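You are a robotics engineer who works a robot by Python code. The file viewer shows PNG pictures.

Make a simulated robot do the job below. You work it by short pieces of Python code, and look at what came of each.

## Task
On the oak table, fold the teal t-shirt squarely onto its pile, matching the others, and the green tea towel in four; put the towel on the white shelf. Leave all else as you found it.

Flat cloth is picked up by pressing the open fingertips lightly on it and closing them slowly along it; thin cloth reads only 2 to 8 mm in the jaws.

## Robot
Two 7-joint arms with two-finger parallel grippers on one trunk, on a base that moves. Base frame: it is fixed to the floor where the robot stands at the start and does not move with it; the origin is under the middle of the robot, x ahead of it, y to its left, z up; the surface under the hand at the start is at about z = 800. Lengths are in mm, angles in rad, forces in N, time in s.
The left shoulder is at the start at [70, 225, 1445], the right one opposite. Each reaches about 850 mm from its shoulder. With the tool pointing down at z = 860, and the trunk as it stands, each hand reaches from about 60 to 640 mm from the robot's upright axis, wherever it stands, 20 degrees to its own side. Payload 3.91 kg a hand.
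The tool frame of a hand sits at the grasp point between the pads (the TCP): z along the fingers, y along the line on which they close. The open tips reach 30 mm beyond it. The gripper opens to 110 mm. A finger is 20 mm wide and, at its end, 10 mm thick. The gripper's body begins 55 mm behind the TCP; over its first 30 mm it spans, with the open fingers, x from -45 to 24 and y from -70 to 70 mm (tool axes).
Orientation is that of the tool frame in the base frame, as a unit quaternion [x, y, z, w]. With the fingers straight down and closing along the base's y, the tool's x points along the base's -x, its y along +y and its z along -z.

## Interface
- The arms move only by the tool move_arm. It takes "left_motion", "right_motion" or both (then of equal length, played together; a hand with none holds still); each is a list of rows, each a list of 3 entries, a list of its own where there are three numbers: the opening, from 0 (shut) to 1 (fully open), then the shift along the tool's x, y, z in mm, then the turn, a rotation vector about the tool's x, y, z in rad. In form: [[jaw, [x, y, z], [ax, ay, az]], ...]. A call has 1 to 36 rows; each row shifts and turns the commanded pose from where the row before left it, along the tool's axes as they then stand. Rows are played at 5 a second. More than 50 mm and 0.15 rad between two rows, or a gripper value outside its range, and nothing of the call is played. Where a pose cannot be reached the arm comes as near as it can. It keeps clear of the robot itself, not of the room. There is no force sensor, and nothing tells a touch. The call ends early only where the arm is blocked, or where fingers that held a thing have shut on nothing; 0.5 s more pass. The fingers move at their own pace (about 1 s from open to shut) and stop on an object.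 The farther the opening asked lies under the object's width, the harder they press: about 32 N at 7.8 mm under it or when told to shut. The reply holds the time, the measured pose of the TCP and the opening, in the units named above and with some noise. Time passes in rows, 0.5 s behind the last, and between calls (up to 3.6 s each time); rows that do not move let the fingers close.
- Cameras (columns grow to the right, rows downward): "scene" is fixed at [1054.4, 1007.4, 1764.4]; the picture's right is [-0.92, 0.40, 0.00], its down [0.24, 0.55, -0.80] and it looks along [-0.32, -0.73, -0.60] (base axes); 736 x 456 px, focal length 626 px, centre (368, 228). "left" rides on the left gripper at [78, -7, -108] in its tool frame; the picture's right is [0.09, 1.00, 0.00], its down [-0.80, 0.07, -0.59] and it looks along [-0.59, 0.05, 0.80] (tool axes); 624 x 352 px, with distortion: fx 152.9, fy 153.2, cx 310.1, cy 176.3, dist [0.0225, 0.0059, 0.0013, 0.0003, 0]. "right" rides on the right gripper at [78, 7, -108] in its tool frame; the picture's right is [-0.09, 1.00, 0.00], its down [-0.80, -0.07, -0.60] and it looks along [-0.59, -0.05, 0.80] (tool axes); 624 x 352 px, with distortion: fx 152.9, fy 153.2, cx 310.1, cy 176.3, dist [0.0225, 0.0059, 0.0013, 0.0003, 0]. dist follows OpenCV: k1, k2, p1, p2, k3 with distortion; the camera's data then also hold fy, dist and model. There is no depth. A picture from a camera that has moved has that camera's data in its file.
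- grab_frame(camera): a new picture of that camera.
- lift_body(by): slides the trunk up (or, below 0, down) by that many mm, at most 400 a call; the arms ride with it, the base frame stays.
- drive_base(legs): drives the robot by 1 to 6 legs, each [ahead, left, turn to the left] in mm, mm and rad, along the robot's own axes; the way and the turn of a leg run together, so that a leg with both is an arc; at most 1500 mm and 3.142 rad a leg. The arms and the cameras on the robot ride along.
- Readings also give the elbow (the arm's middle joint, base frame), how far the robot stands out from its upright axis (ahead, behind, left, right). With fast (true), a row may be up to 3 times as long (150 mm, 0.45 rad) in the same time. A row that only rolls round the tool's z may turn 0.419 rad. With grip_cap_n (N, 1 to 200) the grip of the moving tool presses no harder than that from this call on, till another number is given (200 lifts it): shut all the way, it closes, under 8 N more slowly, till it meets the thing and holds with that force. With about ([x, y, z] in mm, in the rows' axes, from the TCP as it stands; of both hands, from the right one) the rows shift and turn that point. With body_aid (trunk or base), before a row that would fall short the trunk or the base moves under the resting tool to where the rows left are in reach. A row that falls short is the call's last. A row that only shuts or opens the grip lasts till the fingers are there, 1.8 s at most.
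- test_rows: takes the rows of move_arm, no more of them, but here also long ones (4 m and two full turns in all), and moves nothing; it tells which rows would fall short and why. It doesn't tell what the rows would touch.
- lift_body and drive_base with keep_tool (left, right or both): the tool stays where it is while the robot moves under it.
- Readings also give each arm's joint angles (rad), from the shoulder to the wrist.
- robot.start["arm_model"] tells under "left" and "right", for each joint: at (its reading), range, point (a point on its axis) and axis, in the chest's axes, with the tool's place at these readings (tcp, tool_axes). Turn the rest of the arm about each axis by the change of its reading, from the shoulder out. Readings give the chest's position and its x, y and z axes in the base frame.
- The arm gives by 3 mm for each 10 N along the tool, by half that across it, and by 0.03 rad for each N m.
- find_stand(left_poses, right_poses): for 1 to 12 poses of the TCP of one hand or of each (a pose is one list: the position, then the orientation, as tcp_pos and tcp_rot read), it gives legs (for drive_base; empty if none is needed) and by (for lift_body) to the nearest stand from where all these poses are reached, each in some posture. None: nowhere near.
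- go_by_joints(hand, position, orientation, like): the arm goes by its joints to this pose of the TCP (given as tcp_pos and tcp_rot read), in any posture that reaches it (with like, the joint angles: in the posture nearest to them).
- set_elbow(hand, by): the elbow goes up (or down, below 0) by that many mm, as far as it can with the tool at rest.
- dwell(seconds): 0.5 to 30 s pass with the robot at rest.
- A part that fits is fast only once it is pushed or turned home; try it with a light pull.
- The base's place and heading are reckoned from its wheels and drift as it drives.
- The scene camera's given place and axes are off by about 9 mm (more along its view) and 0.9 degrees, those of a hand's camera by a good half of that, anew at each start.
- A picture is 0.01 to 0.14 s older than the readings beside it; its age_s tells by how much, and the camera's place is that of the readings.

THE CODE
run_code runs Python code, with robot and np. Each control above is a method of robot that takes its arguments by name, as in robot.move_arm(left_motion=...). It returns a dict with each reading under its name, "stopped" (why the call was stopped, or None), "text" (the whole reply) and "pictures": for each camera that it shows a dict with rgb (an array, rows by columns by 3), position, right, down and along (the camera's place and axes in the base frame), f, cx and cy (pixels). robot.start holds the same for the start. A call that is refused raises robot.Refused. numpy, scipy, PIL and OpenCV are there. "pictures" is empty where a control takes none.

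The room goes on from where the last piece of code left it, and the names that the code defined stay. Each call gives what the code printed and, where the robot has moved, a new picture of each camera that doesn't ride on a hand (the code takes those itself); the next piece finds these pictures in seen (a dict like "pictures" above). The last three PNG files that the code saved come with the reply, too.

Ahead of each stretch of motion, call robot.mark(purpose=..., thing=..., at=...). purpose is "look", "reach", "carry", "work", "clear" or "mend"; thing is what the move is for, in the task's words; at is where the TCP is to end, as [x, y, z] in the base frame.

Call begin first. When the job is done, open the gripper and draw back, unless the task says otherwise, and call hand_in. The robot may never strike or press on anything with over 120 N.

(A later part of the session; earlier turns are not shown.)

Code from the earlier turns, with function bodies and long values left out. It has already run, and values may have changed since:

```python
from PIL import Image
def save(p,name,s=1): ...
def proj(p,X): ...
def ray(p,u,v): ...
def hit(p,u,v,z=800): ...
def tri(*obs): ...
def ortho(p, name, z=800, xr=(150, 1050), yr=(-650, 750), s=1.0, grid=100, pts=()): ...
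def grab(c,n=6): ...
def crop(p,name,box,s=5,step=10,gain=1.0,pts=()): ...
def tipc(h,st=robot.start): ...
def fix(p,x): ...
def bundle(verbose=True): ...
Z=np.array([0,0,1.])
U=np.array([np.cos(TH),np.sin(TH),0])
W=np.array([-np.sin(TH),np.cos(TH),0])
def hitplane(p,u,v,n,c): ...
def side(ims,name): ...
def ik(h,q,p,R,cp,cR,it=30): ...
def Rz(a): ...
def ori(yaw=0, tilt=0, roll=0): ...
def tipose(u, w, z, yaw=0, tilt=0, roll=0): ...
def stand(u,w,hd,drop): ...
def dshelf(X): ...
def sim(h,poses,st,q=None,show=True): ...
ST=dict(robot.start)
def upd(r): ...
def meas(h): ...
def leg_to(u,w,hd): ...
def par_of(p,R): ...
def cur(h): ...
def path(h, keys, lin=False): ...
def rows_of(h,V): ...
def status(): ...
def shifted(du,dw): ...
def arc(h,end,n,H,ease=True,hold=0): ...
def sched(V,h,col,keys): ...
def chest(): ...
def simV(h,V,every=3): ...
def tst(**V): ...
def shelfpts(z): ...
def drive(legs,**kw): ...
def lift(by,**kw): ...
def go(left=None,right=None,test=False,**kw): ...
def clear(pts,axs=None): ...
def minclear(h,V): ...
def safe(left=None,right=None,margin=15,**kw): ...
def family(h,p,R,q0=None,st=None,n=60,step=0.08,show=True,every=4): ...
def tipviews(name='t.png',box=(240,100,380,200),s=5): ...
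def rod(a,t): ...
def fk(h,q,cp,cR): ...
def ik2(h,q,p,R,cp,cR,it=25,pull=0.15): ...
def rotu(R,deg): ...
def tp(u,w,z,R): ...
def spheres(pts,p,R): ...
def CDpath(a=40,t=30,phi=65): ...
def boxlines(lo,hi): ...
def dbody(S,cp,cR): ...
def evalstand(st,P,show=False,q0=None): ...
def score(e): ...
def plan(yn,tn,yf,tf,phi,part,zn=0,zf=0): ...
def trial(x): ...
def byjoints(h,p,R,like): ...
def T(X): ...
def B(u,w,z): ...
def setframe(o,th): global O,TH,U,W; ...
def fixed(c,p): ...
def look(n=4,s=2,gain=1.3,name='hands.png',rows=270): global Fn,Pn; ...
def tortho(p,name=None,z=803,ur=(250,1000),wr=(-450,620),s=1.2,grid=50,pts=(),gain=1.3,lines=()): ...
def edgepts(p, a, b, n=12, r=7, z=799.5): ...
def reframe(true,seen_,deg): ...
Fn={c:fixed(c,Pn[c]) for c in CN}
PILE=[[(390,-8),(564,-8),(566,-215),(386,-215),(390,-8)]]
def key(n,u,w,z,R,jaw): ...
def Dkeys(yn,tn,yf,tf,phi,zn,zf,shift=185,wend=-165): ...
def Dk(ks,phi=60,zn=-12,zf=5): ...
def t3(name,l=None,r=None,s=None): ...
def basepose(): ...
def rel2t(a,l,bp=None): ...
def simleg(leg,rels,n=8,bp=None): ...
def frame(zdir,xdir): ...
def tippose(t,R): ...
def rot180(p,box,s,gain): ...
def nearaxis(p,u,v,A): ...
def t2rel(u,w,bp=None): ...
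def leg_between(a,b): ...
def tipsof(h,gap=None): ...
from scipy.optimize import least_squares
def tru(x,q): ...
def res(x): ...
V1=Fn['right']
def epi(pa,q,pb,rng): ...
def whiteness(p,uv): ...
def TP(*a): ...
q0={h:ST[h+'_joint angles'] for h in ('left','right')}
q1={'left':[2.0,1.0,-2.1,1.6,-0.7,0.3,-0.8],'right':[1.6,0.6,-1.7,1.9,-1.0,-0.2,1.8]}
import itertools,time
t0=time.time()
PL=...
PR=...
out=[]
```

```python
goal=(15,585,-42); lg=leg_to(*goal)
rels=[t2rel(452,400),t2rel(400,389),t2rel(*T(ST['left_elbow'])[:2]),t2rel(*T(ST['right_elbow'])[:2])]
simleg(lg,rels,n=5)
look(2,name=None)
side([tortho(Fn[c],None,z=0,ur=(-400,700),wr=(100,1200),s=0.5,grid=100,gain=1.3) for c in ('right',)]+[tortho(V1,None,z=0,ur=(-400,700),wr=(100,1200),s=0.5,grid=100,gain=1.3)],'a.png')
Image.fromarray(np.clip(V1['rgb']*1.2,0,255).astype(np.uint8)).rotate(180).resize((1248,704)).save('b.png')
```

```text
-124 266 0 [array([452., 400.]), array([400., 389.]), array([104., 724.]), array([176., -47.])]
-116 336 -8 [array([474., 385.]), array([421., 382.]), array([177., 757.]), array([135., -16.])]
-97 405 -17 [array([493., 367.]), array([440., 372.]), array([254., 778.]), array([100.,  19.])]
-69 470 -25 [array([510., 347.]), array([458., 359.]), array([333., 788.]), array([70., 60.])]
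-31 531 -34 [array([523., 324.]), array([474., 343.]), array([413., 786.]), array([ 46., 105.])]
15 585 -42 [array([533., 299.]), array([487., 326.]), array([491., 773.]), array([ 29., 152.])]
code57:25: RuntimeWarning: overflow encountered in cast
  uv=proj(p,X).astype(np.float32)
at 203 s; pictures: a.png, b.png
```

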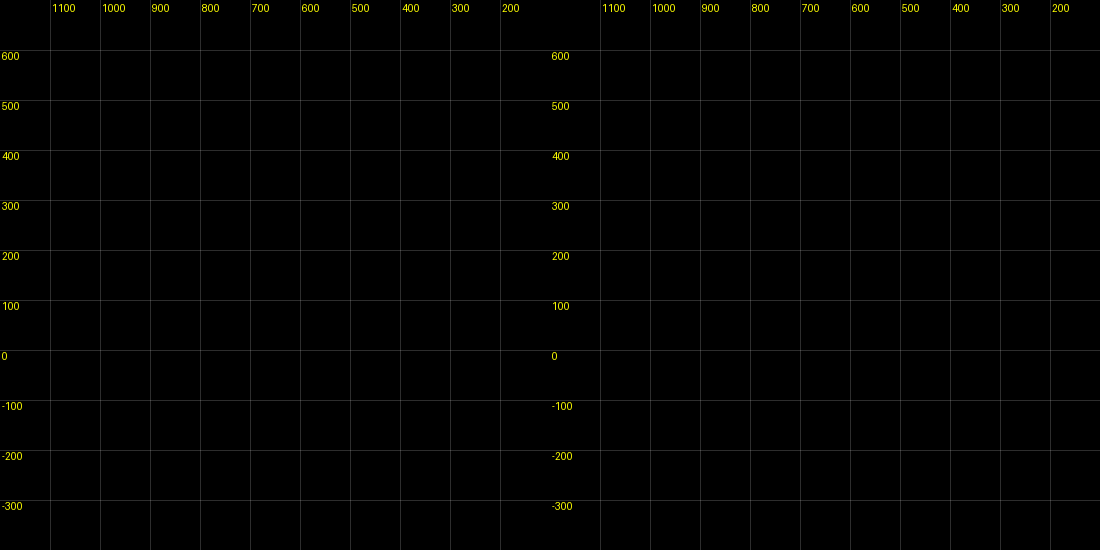

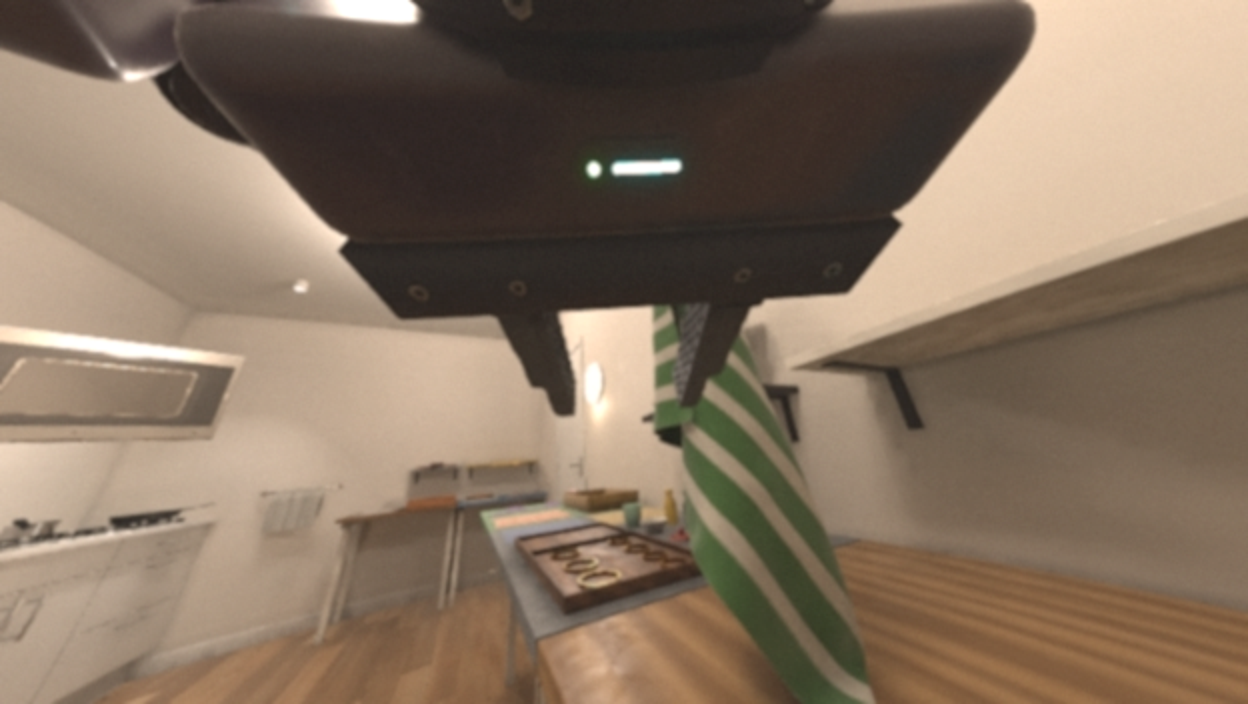

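```python
robot.mark(purpose='carry',thing='green tea towel',at=B(540,320,1350).tolist())
drive([lg])
look(2)
TAB=[(296,574),(972,574),(972,-425),(296,-425),(296,574)]
tortho(Fn['left'],'a.png',z=799.5,ur=(200,1020),wr=(-480,620),s=1.0,gain=0.9,lines=[TAB]+PILE)
pts=[proj(Fn['scene'],X) for h in ('left','right') for X in tipsof(h)]
crop(Pn['scene'],'c.png',(340,20,600,340),s=3,step=10,gain=1.5,pts=pts)
```

```text
None base [ 11.8 581.7   0. ] -41.2
left cmd [ 540.9  301.9 1328.2   53.7  -60.    -0.     0. ] meas [ 540.9  301.9 1328.2   53.7  -60.    -0. ] open 1.8 q [ 2.15  0.96 -2.15  1.54 -0.4   1.   -1.81] elb [ 492.  774. 1498.]
right cmd [ 492.9  327.7 1011.6   48.9   84.7    1.2    0. ] meas [ 492.9  327.7 1011.6   48.9   84.7    1.2] open 1.9 q [ 0.95  0.35 -1.7   1.05  0.09  0.8   0.97] elb [  37.  147. 1236.]
at 209 s; pictures: scene, hands.png, a.png, c.png
```

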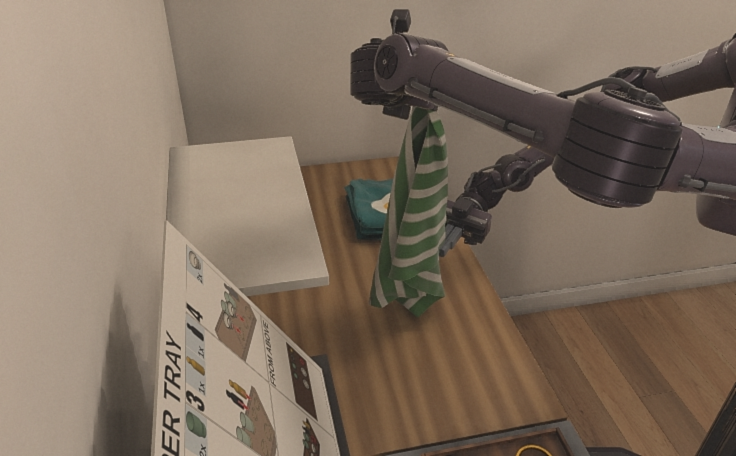

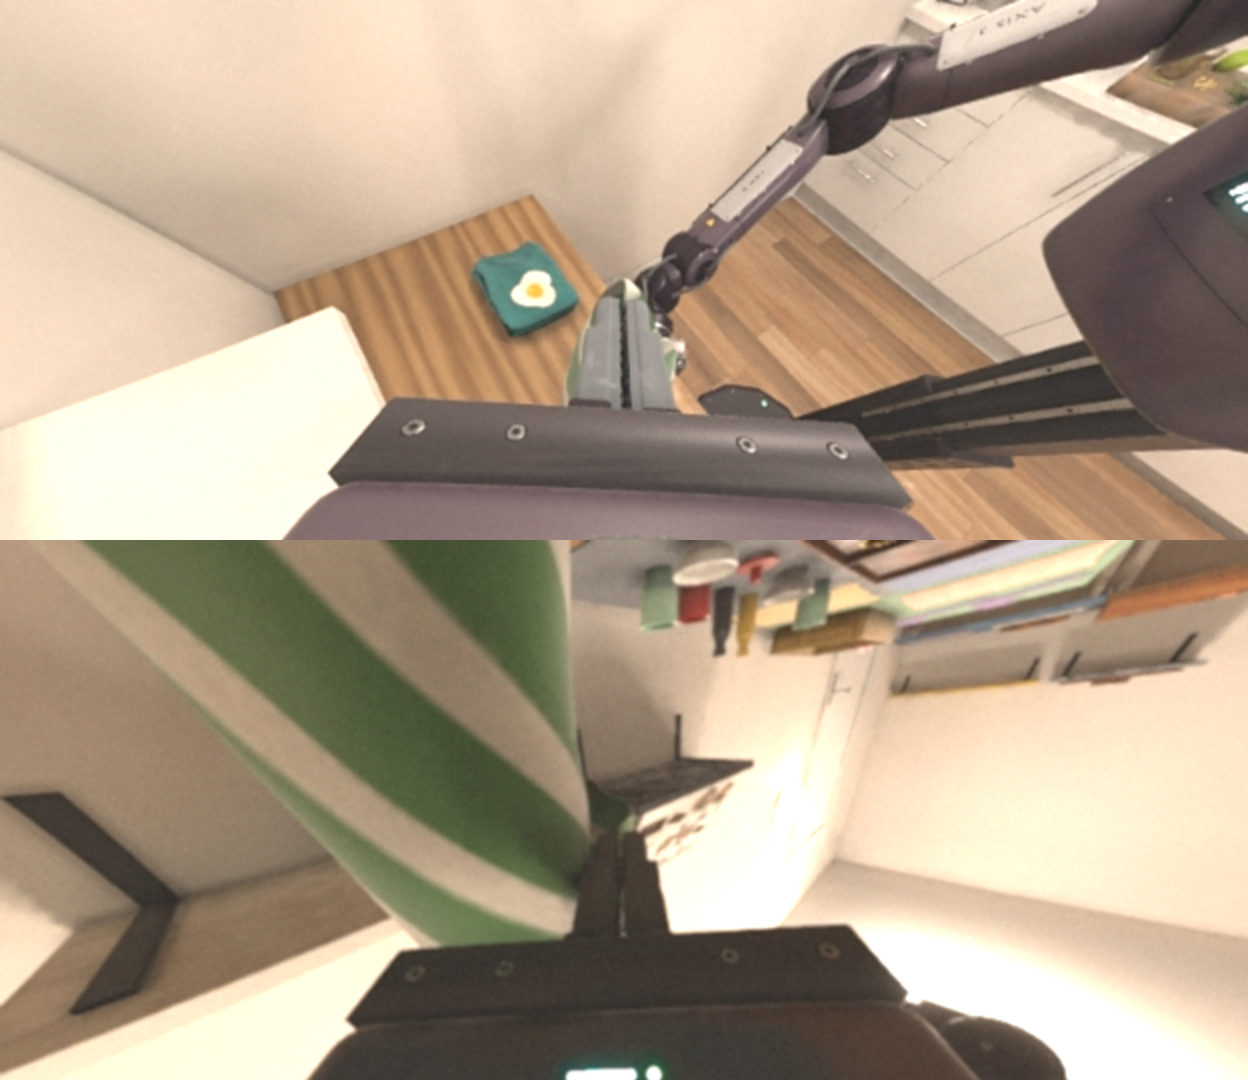

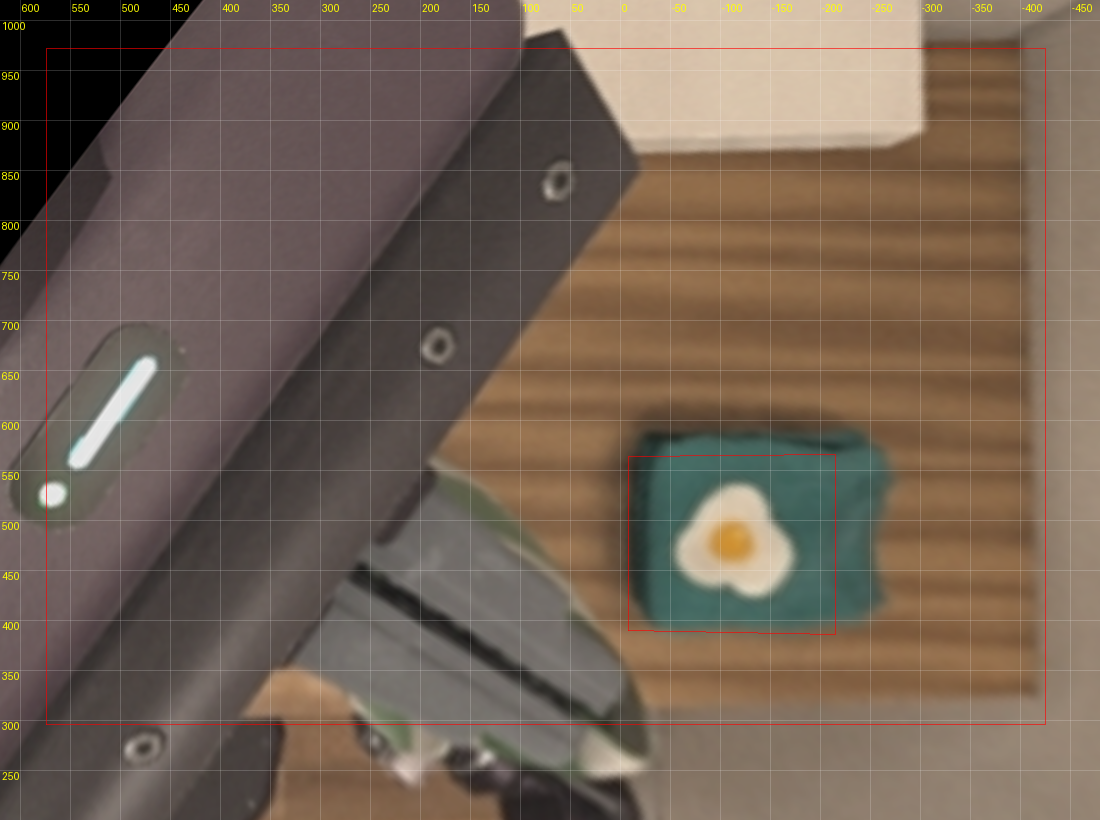

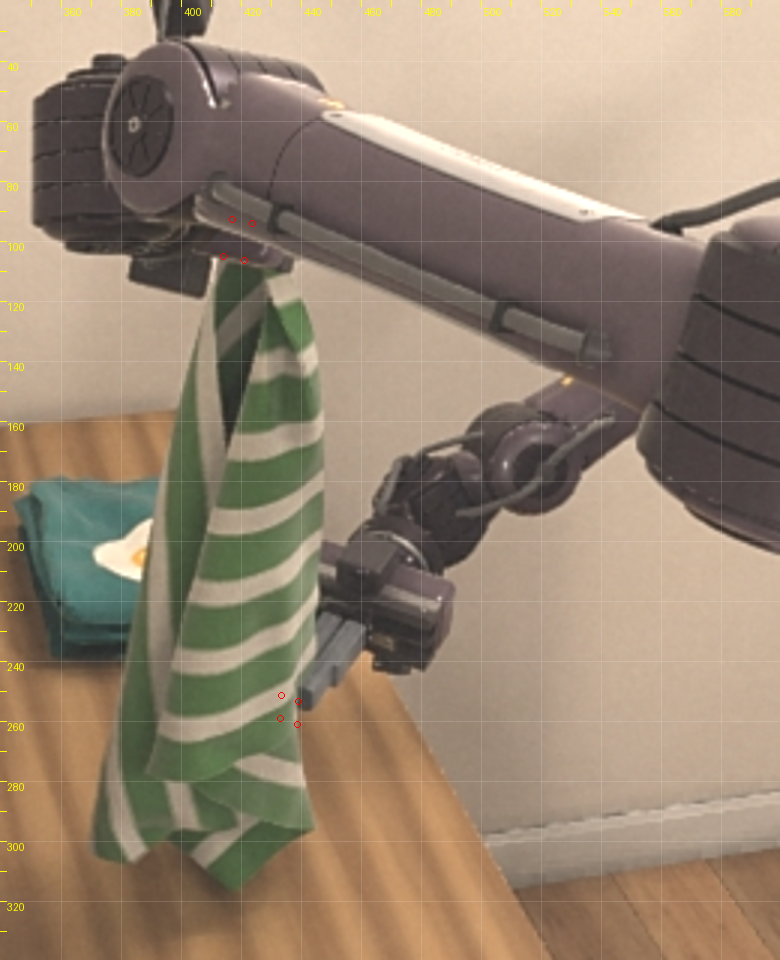

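```python
def fitframe(O2,front,right=(),left=(),back=(),c0=np.array([400,300.]),apply=True):
    def tru(x,q): return c0+x[:2]+Rz(np.radians(x[2]))[:2,:2]@(np.asarray(q)[:2]-c0)
    def res(x):
        r=[(proj(Fn['scene'],B(*tru(x,t),t[2]))-uv) for t,uv in O2]
        for pts,k,val,sg in ((front,0,296,5),(right,1,-425,15),(left,1,574,8),(back,0,972,20)):
            if len(pts): r.append(np.array([tru(x,q)[k]-val for q in pts])/sg)
        return np.concatenate(r)
    s=least_squares(res,[0,0,0]); print(s.x.round(2),res(s.x).round(1))
    if apply: reframe(c0+s.x[:2],c0,-s.x[2]); print(np.round(basepose(),1))
fe=edgepts(Fn['left'],(312,-50),(322,-390),r=2); re_=edgepts(Fn['left'],(340,-412),(860,-404),r=2); f2=edgepts(Fn['left'],(302,372),(303,345),n=3,r=2)
print(fe.round().T,re_.round().T,f2.round().T)
tr=tipsof('right'); pr=[proj(Fn['scene'],x) for x in tr]; print(np.round(pr,1))
crop(Pn['scene'],'c.png',(420,220,470,270),s=16,step=5,gain=1.5,pts=pr)
```

```text
[[ 313.  313.  315.  319.  323.  320.  325.  326.  325.  323.  324.  323.]
 [ -50.  -81. -111. -141. -172. -203. -233. -264. -295. -327. -358. -389.]] [[ 339.  386.  433.  481.  528.  576.  623.  671.  718.  765.  812.  860.]
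 [-418. -419. -418. -415. -415. -412. -412. -409. -410. -408. -408. -406.]] [[301. 304. 303.]
 [372. 359. 345.]]
[[433.3 251.3]
 [432.9 258.9]
 [439.  253.3]
 [438.5 260.9]]
at 209 s; pictures: c.png
```

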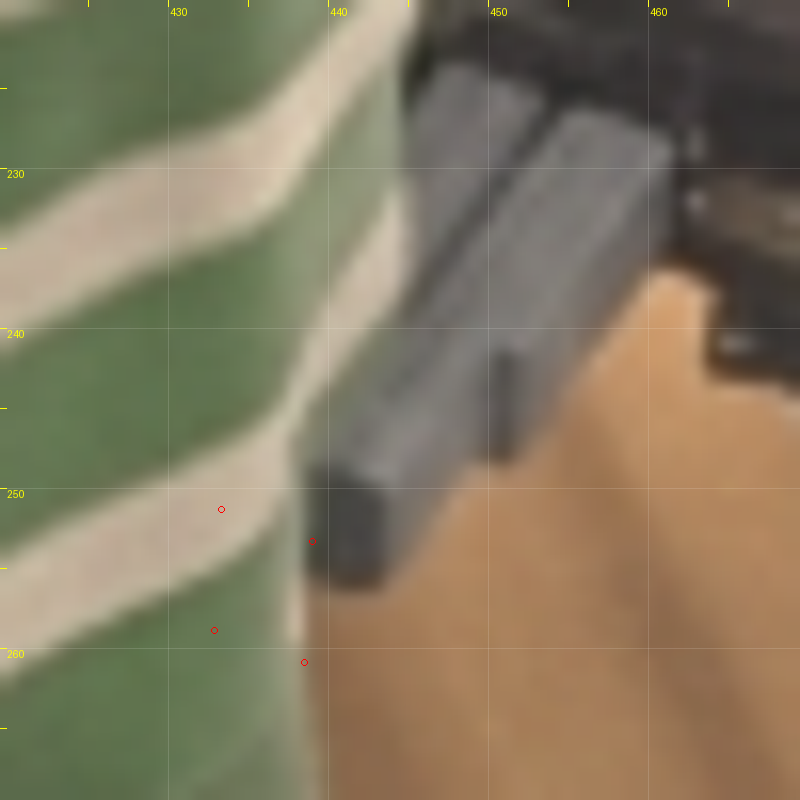

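```python
fitframe([(T((tr[2]+tr[3])/2),np.array((441.2,252.7)))],np.r_[fe,f2],right=re_)
status()
def spread(n,Lend,Rend,d1=314):
    cl,cr=cur('left'),cur('right'); s=np.arange(1,n+1)/n; s=0.4*s+0.6*(3*s*s-2*s**3)
    Lend=np.array(Lend,float); Rend=np.array(Rend,float); cl[3]+=360*np.round((Lend[3]-cl[3])/360)
    L=cl+(Lend-cl)*s[:,None]; R=cr+(Rend-cr)*s[:,None]
    a=cr[:3]-cl[:3]; b=Rend[:3]-Lend[:3]; na,nb=np.linalg.norm(a),np.linalg.norm(b); om=np.arccos(a@b/na/nb)
    D=(np.sin((1-s)*om)[:,None]*a/na+np.sin(s*om)[:,None]*b/nb)/np.sin(om)
    R[:,:3]=L[:,:3]+D*(na+(nb-na)*s-25*np.sin(np.pi*s))[:,None]
    return L,R
L,R_=spread(22,(594,420,1310,-240,-55,0,0),(281,420,1316,0,0,-25,0))
print(tst(left=L,right=R_),minclear('left',L),minclear('right',R_)); simV('right',R_,4); simV('left',L,6)
def tipc(v): p,R=tipose(*v[:6]); return p+30*R[:,2]
print([round(np.linalg.norm(tipc(a)-tipc(b))) for a,b in zip(L,R_)], np.linalg.norm(tipc(cur('left'))-tipc(cur('right'))))
```

```text
[-9.05 -8.35 -1.75] [-0.2  0.3 -0.5 -0.7 -0.5  0.2  0.7 -0.   0.7  0.7  0.5 -0.3 -0.3 -0.5 -0.4  0.1 -0.1  0.1 -0.1 -0.1 -0.1 -0.1 -0.1 -0.1 -0.  -0.2 -0.1 -0.3 -0.2]
[ 11.5 585.  -42.9]
left cmd [ 531.9  289.2 1328.2   51.9  -60.    -0.     0. ] meas [ 531.9  289.2 1328.2   51.9  -60.    -0. ] open 1.8 q [ 2.15  0.96 -2.15  1.54 -0.4   1.   -1.81] elb [ 497.  763. 1498.]
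right cmd [ 484.6  316.5 1011.6   47.2   84.7    1.2    0. ] meas [ 484.6  316.5 1011.6   47.2   84.7    1.2] open 1.9 q [ 0.95  0.35 -1.7   1.05  0.09  0.8   0.97] elb [  23.  150. 1236.]
every row is in reach [232. 774.] [313. 440.]
4 [ 440.  331. 1033.   41.   74.   -2.] q [ 1.08  0.58 -1.77  1.49 -0.03  0.46  0.99] err 0 0.00 elb [ -19.  106. 1278.] wr [ 286.  185. 1103.] shelf 344 wall 473
8 [ 380.  353. 1081.   32.   57.   -7.] q [ 1.29  0.76 -1.78  1.95 -0.32  0.06  1.21] err 0 0.00 elb [ -56.   78. 1338.] wr [ 239.  232. 1208.] shelf 393 wall 445
12 [ 328.  377. 1150.   21.   37.  -13.] q [ 1.57  0.71 -1.65  2.19 -0.82 -0.03  1.83] err 0 0.00 elb [ -33.   74. 1404.] wr [ 225.  283. 1326.] shelf 434 wall 441
16 [ 294.  399. 1227.   10.   19.  -19.] q [ 1.8   0.54 -1.48  2.16 -1.15  0.31  2.35] err 0 0.00 elb [  12.   92. 1468.] wr [ 242.  316. 1427.] shelf 463 wall 459
20 [ 282.  415. 1294.    2.    4.  -24.] q [ 1.93  0.41 -1.39  1.99 -1.3   0.64  2.56] err 0 0.00 elb [  38.  116. 1509.] wr [ 270.  326. 1496.] shelf 481 wall 483
22 [ 281.  420. 1316.    0.    0.  -25.] q [ 1.97  0.37 -1.39  1.92 -1.34  0.74  2.6 ] err 0 0.00 elb [  44.  124. 1521.] wr [ 281.  327. 1515.] shelf 486 wall 491
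6 [ 545.  318. 1324. -293.  -59.   -0.] q [ 2.24  1.15 -2.17  1.75 -0.49  0.73 -1.72] err 0 0.00 elb [ 487.  817. 1481.] wr [ 620.  491. 1446.] shelf 237 wall 815
12 [ 567.  362. 1318. -270.  -57.   -0.] q [ 2.37  1.41 -2.16  2.03 -0.68  0.32 -1.55] err 0 0.00 elb [ 460.  878. 1443.] wr [ 567.  547. 1446.] shelf 251 wall 868
18 [ 586.  404. 1312. -249.  -56.   -0.] q [ 2.44  1.55 -2.13  2.21 -0.87 -0.04 -1.3 ] err 0 0.00 elb [ 443.  902. 1417.] wr [ 520.  573. 1445.] shelf 268 wall 897
22 [ 594.  420. 1310. -240.  -55.    0.] q [ 2.46  1.56 -2.12  2.26 -0.95 -0.17 -1.17] err 0 0.00 elb [ 441.  904. 1415.] wr [ 504.  576. 1444.] shelf 274 wall 904
[318, 316, 313, 310, 306, 303, 300, 297, 295, 294, 293, 293, 294, 296, 298, 301, 303, 306, 308, 310, 312, 313] 320.0385240249377
at 209 s; pictures: scene
```

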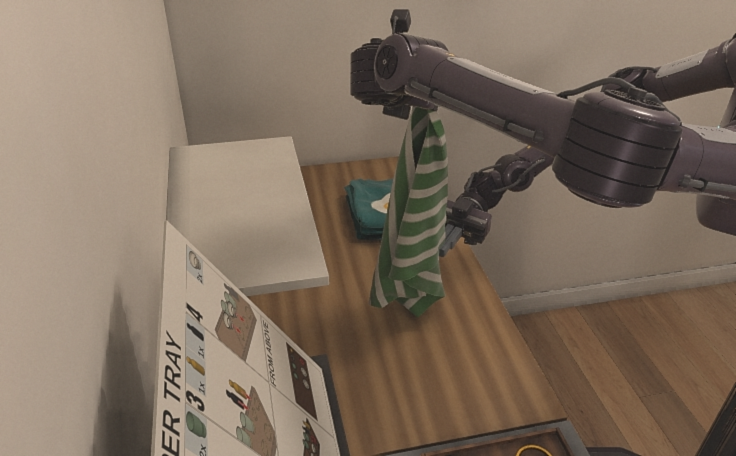

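```python
robot.mark(purpose='work',thing='green tea towel',at=tipose(*R_[-1,:6])[0].tolist())
safe(L,R_)
```

```text
every row is in reach {'left': array([232., 774.]), 'right': array([313., 440.])}
left 22 rows, max step 8.1 mm 0.070 rad
right 22 rows, max step 23.0 mm 0.095 rad
left cmd [ 594.  420. 1310.  120.  -55.    0.    0.] meas [ 592.3  419.7 1310.1  120.1  -54.9   -0. ] open 1.8 q [ 2.4   1.56 -2.05  2.27 -0.96 -0.17 -1.16] elb [ 438.  904. 1415.]
right cmd [ 281.  420. 1316.   -0.   -0.  -25.    0.] meas [ 279.9  419.9 1316.8   -0.1   -0.1  -25. ] open 1.9 q [ 2.05  0.39 -1.47  1.94 -1.24  0.78  2.64] elb [  28.  130. 1539.]
at 214 s; pictures: scene
```

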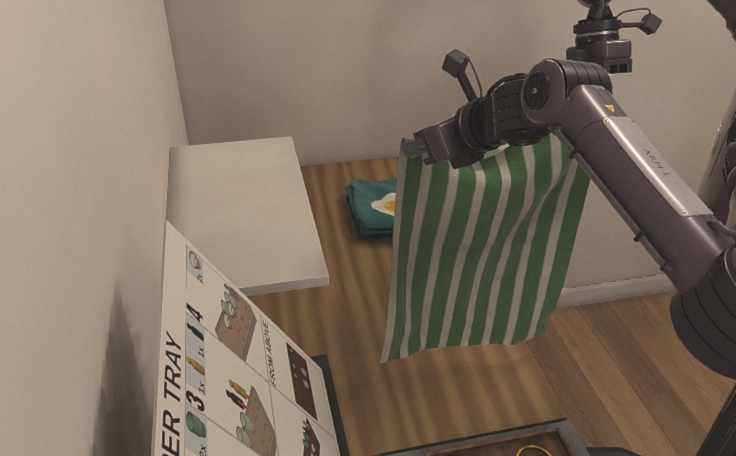

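```python
look(3,gain=1.1)
crop(Pn['scene'],'a.png',(360,90,630,400),s=4,step=10,gain=1.5)
crop(Pn['right'],'b.png',(220,20,420,205),s=5,step=10,gain=1.3)
```

```text
at 216 s; pictures: hands.png, a.png, b.png
```

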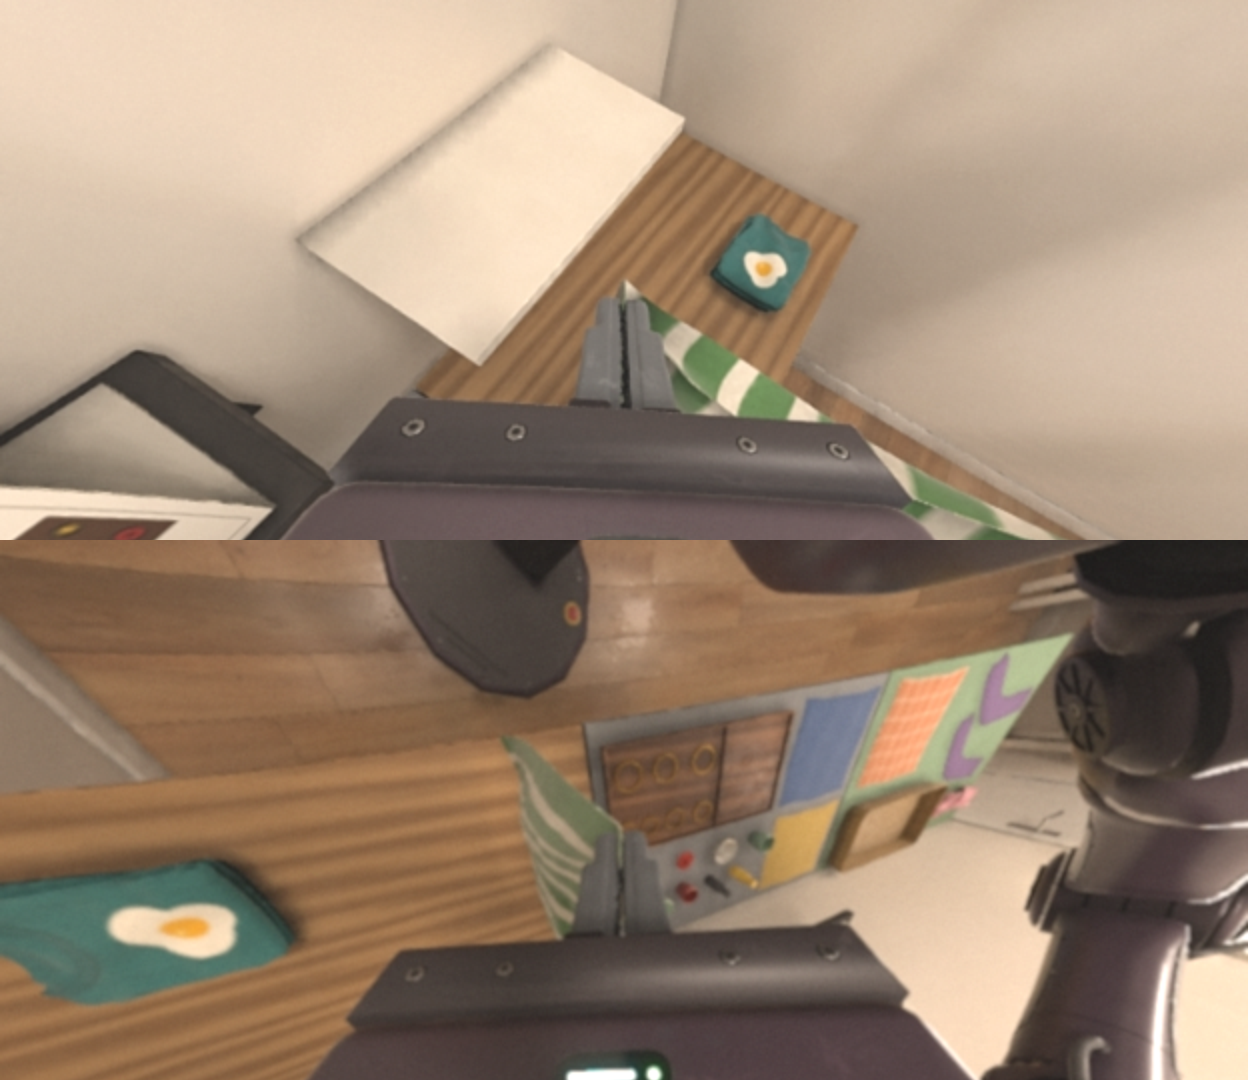

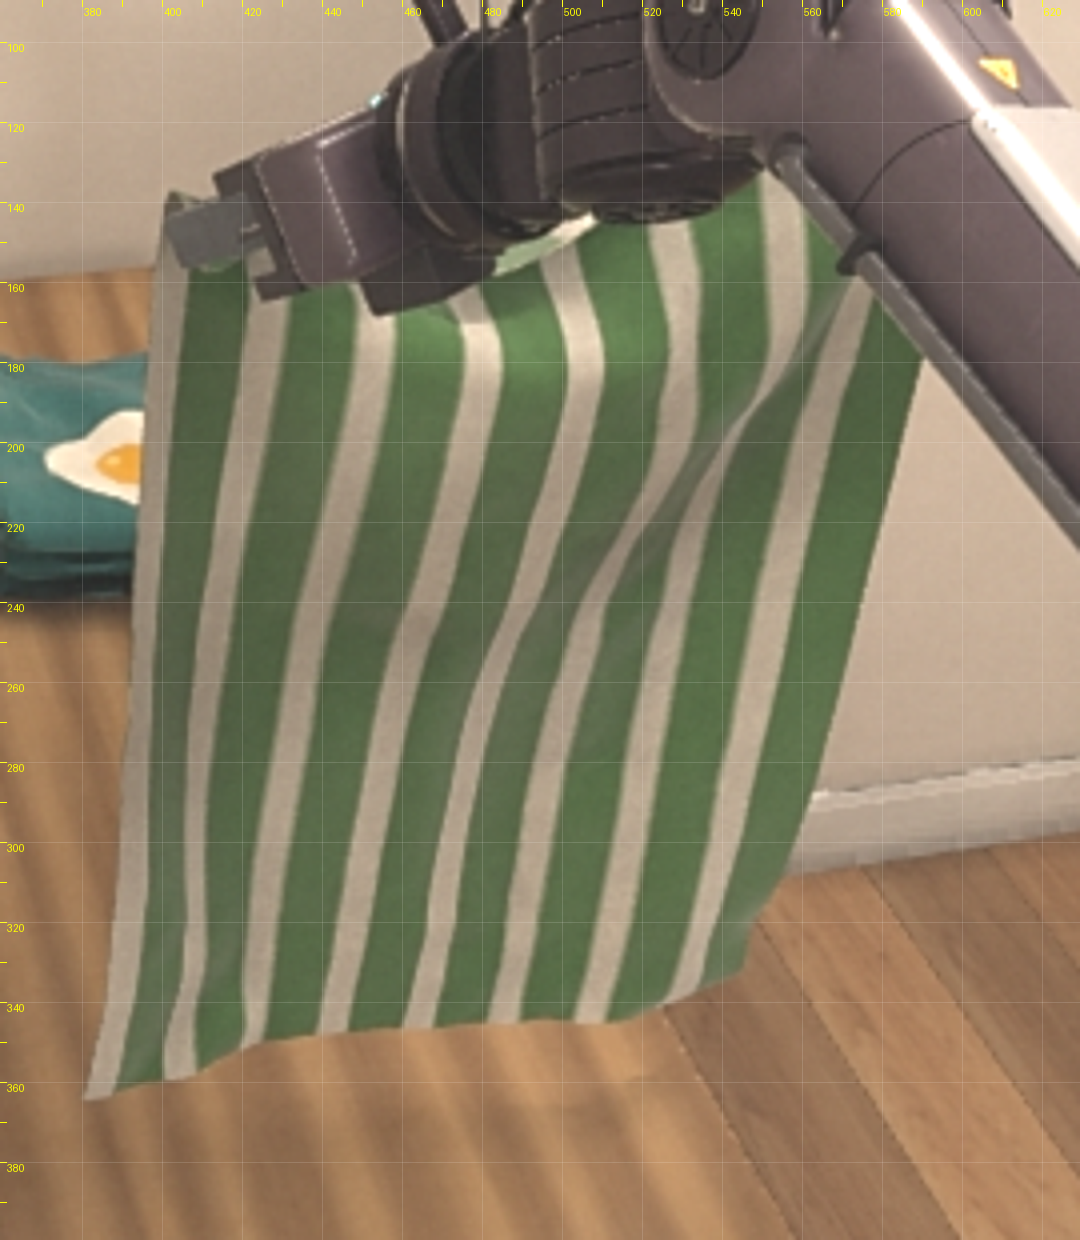

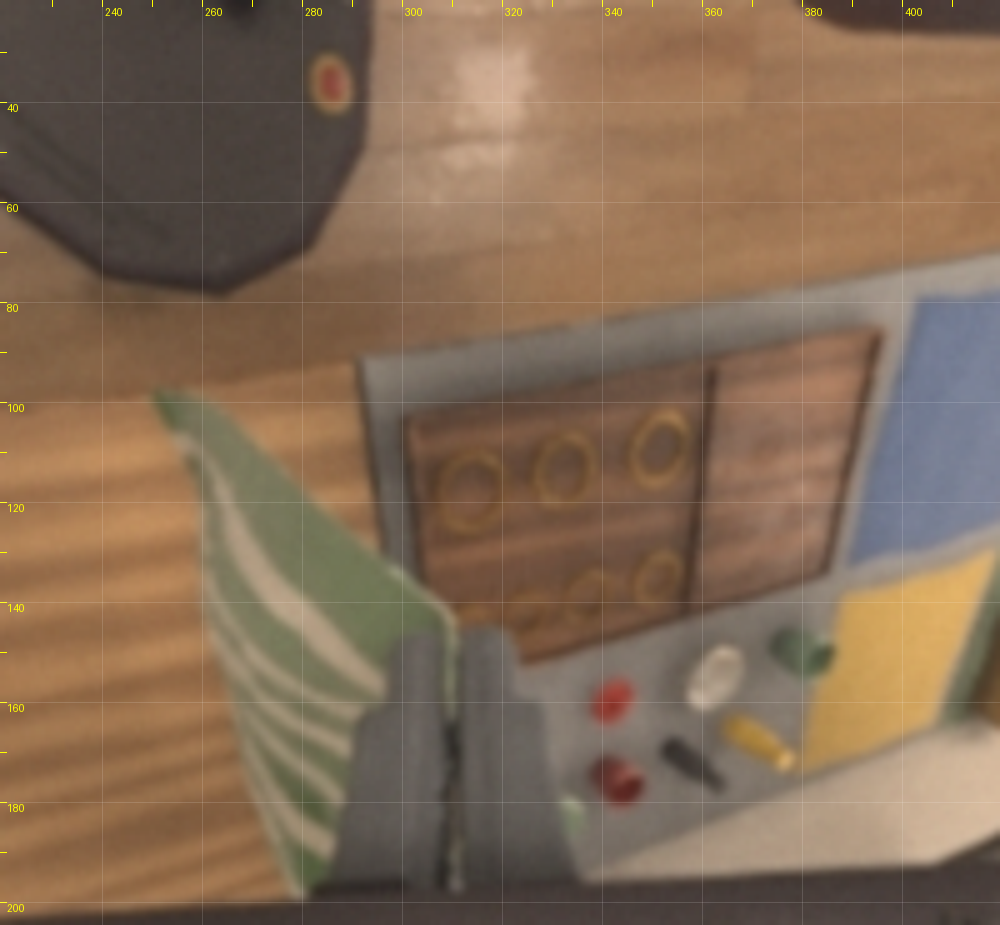

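```python
C_=t3('C',r=(250.3,98),s=(545,332))
t3('stripe end',r=(254.5,106),s=(534,337)); t3('stripe end2',r=(258,110),s=(525,340))
o=T(Fn['scene']['position'])
for q in ((380,364.5),(400,359.5),(420,351),(438.5,348),(460,346.5),(481,345.5),(503,345.5),(525,340),(545,332)):
    print(q,T(hit(Fn['scene'],*q,C_[2])).round())
print(edgepts(Fn['right'],(296,0),(296,350),r=2).round().T)
```

```text
C [280.5 418.3 863.9] [[0.2, -0.5], [-0.8, -0.3]]
stripe end [306.  424.2 860.9] [[0.1, -0.3], [-0.6, -0.3]]
stripe end2 [323.4 429.5 859.4] [[-0.3, 0.8], [1.4, 0.5]]
(380, 364.5) [624. 433. 864.]
(400, 359.5) [583. 429. 864.]
(420, 351) [540. 416. 864.]
(438.5, 348) [502. 416. 864.]
(460, 346.5) [460. 421. 864.]
(481, 345.5) [419. 427. 864.]
(503, 345.5) [376. 436. 864.]
(525, 340) [328. 431. 864.]
(545, 332) [279. 419. 864.]
[[291. 291. 291. 291. 291. 291. 292. 291. 292. 290. 290. 290.]
 [  3.  35.  66.  98. 130. 161. 193. 225. 256. 288. 320. 351.]]
at 216 s; pictures: none, as the robot has not moved
```

```python
ks=[(4,412,1282),(8,380,1240),(13,305,1185),(19,195,1100),(25,90,1008)]
L=path('left',[(r,584+ (6 if r==4 else 0),w,z-8,y,t,0,0) for (r,w,z),y,t in zip(ks,(-240,-240,-240,-240,-240),(-54,-53,-51,-48,-45))])
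R_=path('right',[(r,267+(6 if r==4 else 0),w,z,0,0,ro,0) for (r,w,z),ro in zip(ks,(-22,-18,-12,0,10))])
print([round(np.linalg.norm(tipc(a)-tipc(b))) for a,b in zip(L,R_)])
simV('left',L,6); simV('right',R_,6)
robot.mark(purpose='work',thing='green tea towel',at=tipose(*R_[-1,:6])[0].tolist())
safe(L,R_)
look(2,gain=1.2)
crop(Pn['scene'],'a.png',(300,120,600,400),s=4,step=10,gain=1.5)
```

```text
[314, 315, 316, 317, 317, 317, 317, 317, 317, 317, 317, 317, 317, 317, 317, 317, 317, 317, 317, 317, 317, 317, 317, 317, 317]
6 [ 586.  400. 1254. -240.  -54.    0.] q [ 2.28  1.49 -2.16  2.26 -0.78 -0.29 -1.19] err 0 0.00 elb [ 451.  891. 1423.] wr [ 498.  553. 1392.] shelf 236 wall 881
12 [ 584.  322. 1189. -240.  -51.    0.] q [ 2.07  1.11 -2.23  2.08 -0.52 -0.41 -1.08] err 0 0.00 elb [ 498.  798. 1465.] wr [ 498.  471. 1334.] shelf 196 wall 800
18 [ 584.  213. 1107. -240.  -49.    0.] q [ 1.8   0.65 -2.19  1.68 -0.41 -0.41 -0.96] err 0 0.00 elb [ 514.  657. 1449.] wr [ 502.  356. 1260.] shelf 157 wall 687
24 [ 584.  107. 1016. -240.  -46.    0.] q [ 1.52  0.22 -2.15  1.07 -0.38 -0.26 -0.95] err 0 0.00 elb [ 470.  535. 1378.] wr [ 506.  243. 1177.] shelf 142 wall 576
25 [ 584.   90. 1000. -240.  -45.    0.] q [ 1.46  0.14 -2.15  0.92 -0.37 -0.2  -0.96] err 0 0.00 elb [ 453.  516. 1361.] wr [ 506.  225. 1163.] shelf 141 wall 558
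6 [ 269.  400. 1262.    0.    0.  -20.] q [ 2.01  0.42 -1.56  2.02 -1.23  0.65  2.61] err 0 0.00 elb [  30.  122. 1525.] wr [ 269.  324. 1468.] shelf 470 wall 489
12 [ 267.  322. 1197.    0.    0.  -13.] q [ 1.98  0.49 -1.75  2.01 -1.25  0.5   2.4 ] err 0 0.00 elb [  13.  108. 1511.] wr [ 267.  271. 1411.] shelf 444 wall 475
18 [ 267.  213. 1115.    0.    0.   -2.] q [ 1.92  0.52 -1.98  1.88 -1.24  0.24  2.16] err 0 0.00 elb [  10.  100. 1490.] wr [ 267.  206. 1335.] shelf 418 wall 467
24 [ 267.  107. 1024.    0.    0.    8.] q [ 1.79  0.49 -2.18  1.65 -1.11  0.01  1.96] err 0 0.00 elb [  22.   95. 1452.] wr [ 267.  140. 1241.] shelf 401 wall 462
25 [ 267.   90. 1008.    0.    0.   10.] q [ 1.76  0.48 -2.21  1.6  -1.08 -0.02  1.92] err 0 0.00 elb [  25.   95. 1444.] wr [ 267.  128. 1225.] shelf 400 wall 462
every row is in reach {'left': array([141., 558.]), 'right': array([400., 462.])}
left 25 rows, max step 24.0 mm 0.009 rad
right 25 rows, max step 23.1 mm 0.038 rad
left cmd [ 584.   90. 1000.  120.  -45.    0.    0.] meas [ 583.1   88.8 1000.3  119.7  -44.8    0.1] open 1.8 q [ 1.45  0.17 -2.09  0.96 -0.39 -0.24 -1.01] elb [ 457.  524. 1359.]
right cmd [ 267.   90. 1008.   -0.   -0.   10.    0.] meas [ 266.5   89.9 1007.7    0.2    0.1    9.7] open 1.9 q [ 1.77  0.49 -2.22  1.63 -1.07 -0.02  1.94] elb [  20.   95. 1447.]
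at 222 s; pictures: scene, hands.png, a.png
```

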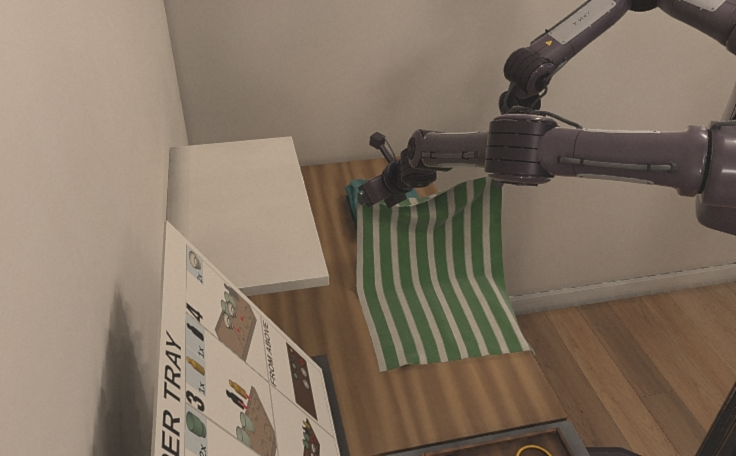

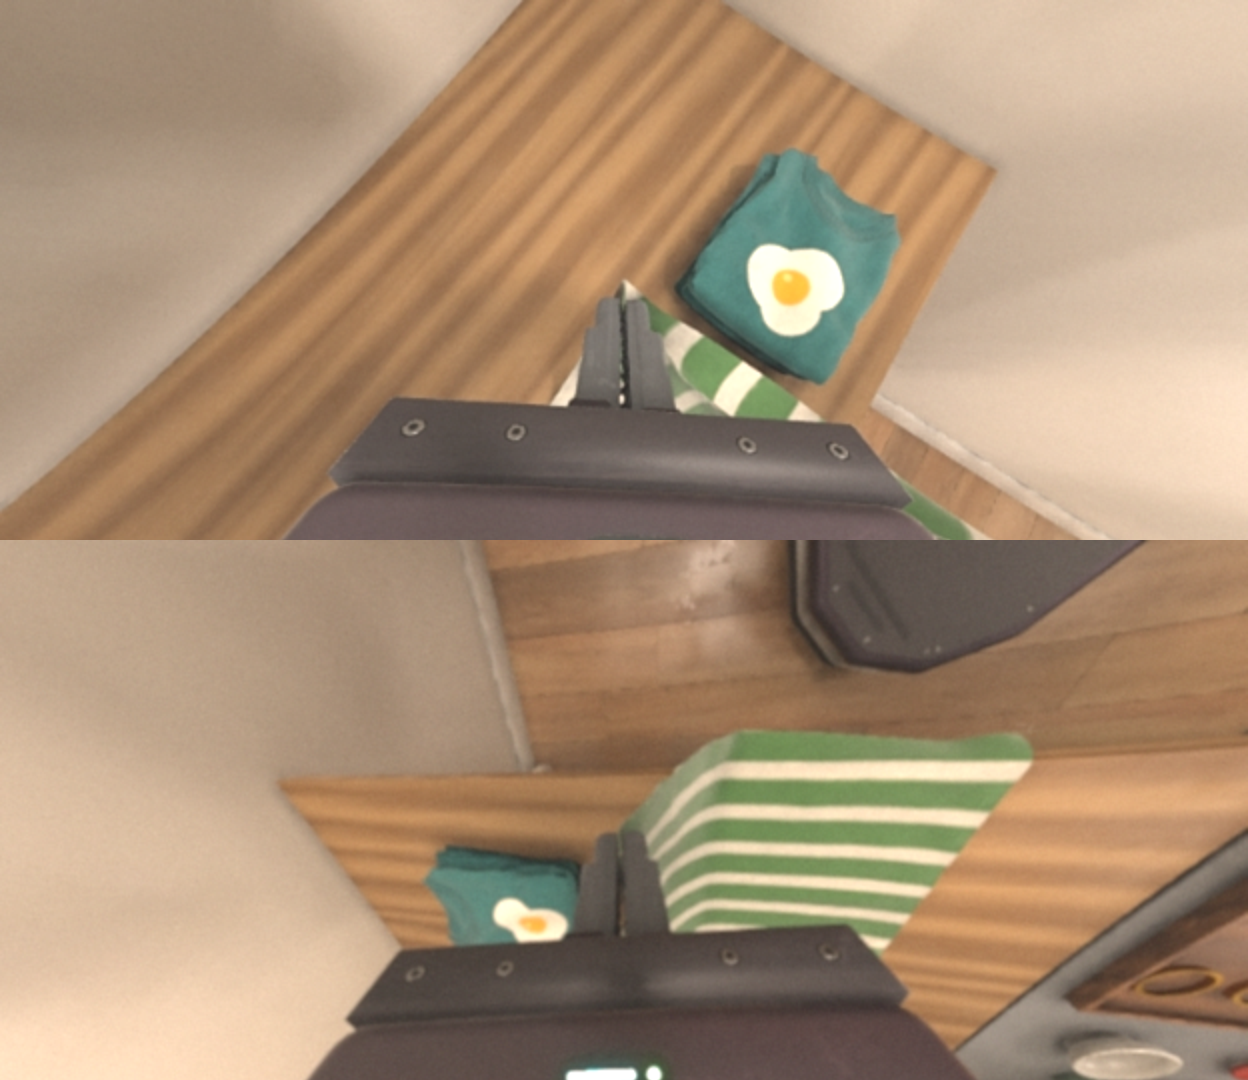

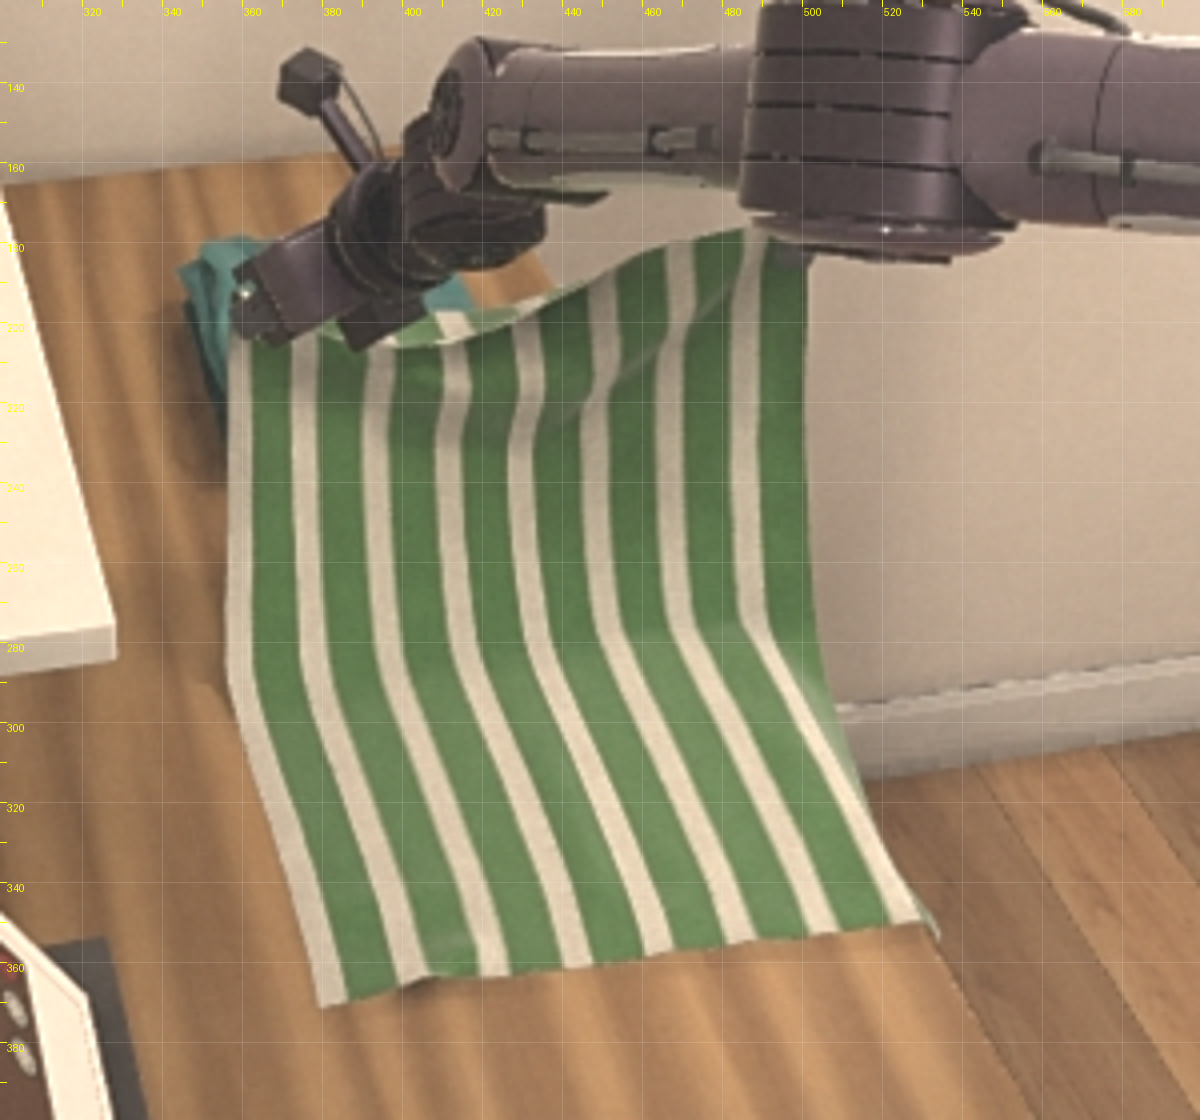

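```python
ims=[tortho(Fn[c],None,z=801,ur=(220,700),wr=(60,480),s=1.6,grid=25 if 0 else 50,gain=1.4,lines=[TAB]) for c in ('scene','right')]
side(ims,'a.png')
for q in ((379,371.5),(386,370),(419.5,364),(461,359),(502,353.5),(523,350.5),(530,349.5),(534,354),(357,292),(368,335)): print(q,T(hit(Fn['scene'],*q,801)).round(1))
crop(Pn['right'],'b.png',(300,80,540,210),s=5,step=10,gain=1.2)
print(edgepts(Fn['right'],(296,-200),(296,90),r=3).round().T, edgepts(Fn['right'],(296,430),(296,560),n=4,r=3).round().T)
```

```text
(379, 371.5) [615.1 397.7 801. ]
(386, 370) [600.5 396.8 801. ]
(419.5, 364) [530.4 395.6 801. ]
(461, 359) [443.5 400.4 801. ]
(502, 353.5) [355.3 403.7 801. ]
(523, 350.5) [309.2 404.9 801. ]
(530, 349.5) [293.7 405.4 801. ]
(534, 354) [290.8 418.6 801. ]
(357, 292) [609.7 160.3 801. ]
(368, 335) [614.7 296.4 801. ]
[[ 289.  289.  303.  290.  289.  289.  290.  291.  290.  290.  290.  290.]
 [-196. -170. -150. -119.  -92.  -66.  -40.  -14.   12.   38.   64.   90.]] [[293. 293. 294.]
 [428. 471. 515.]]
at 222 s; pictures: a.png, b.png
```

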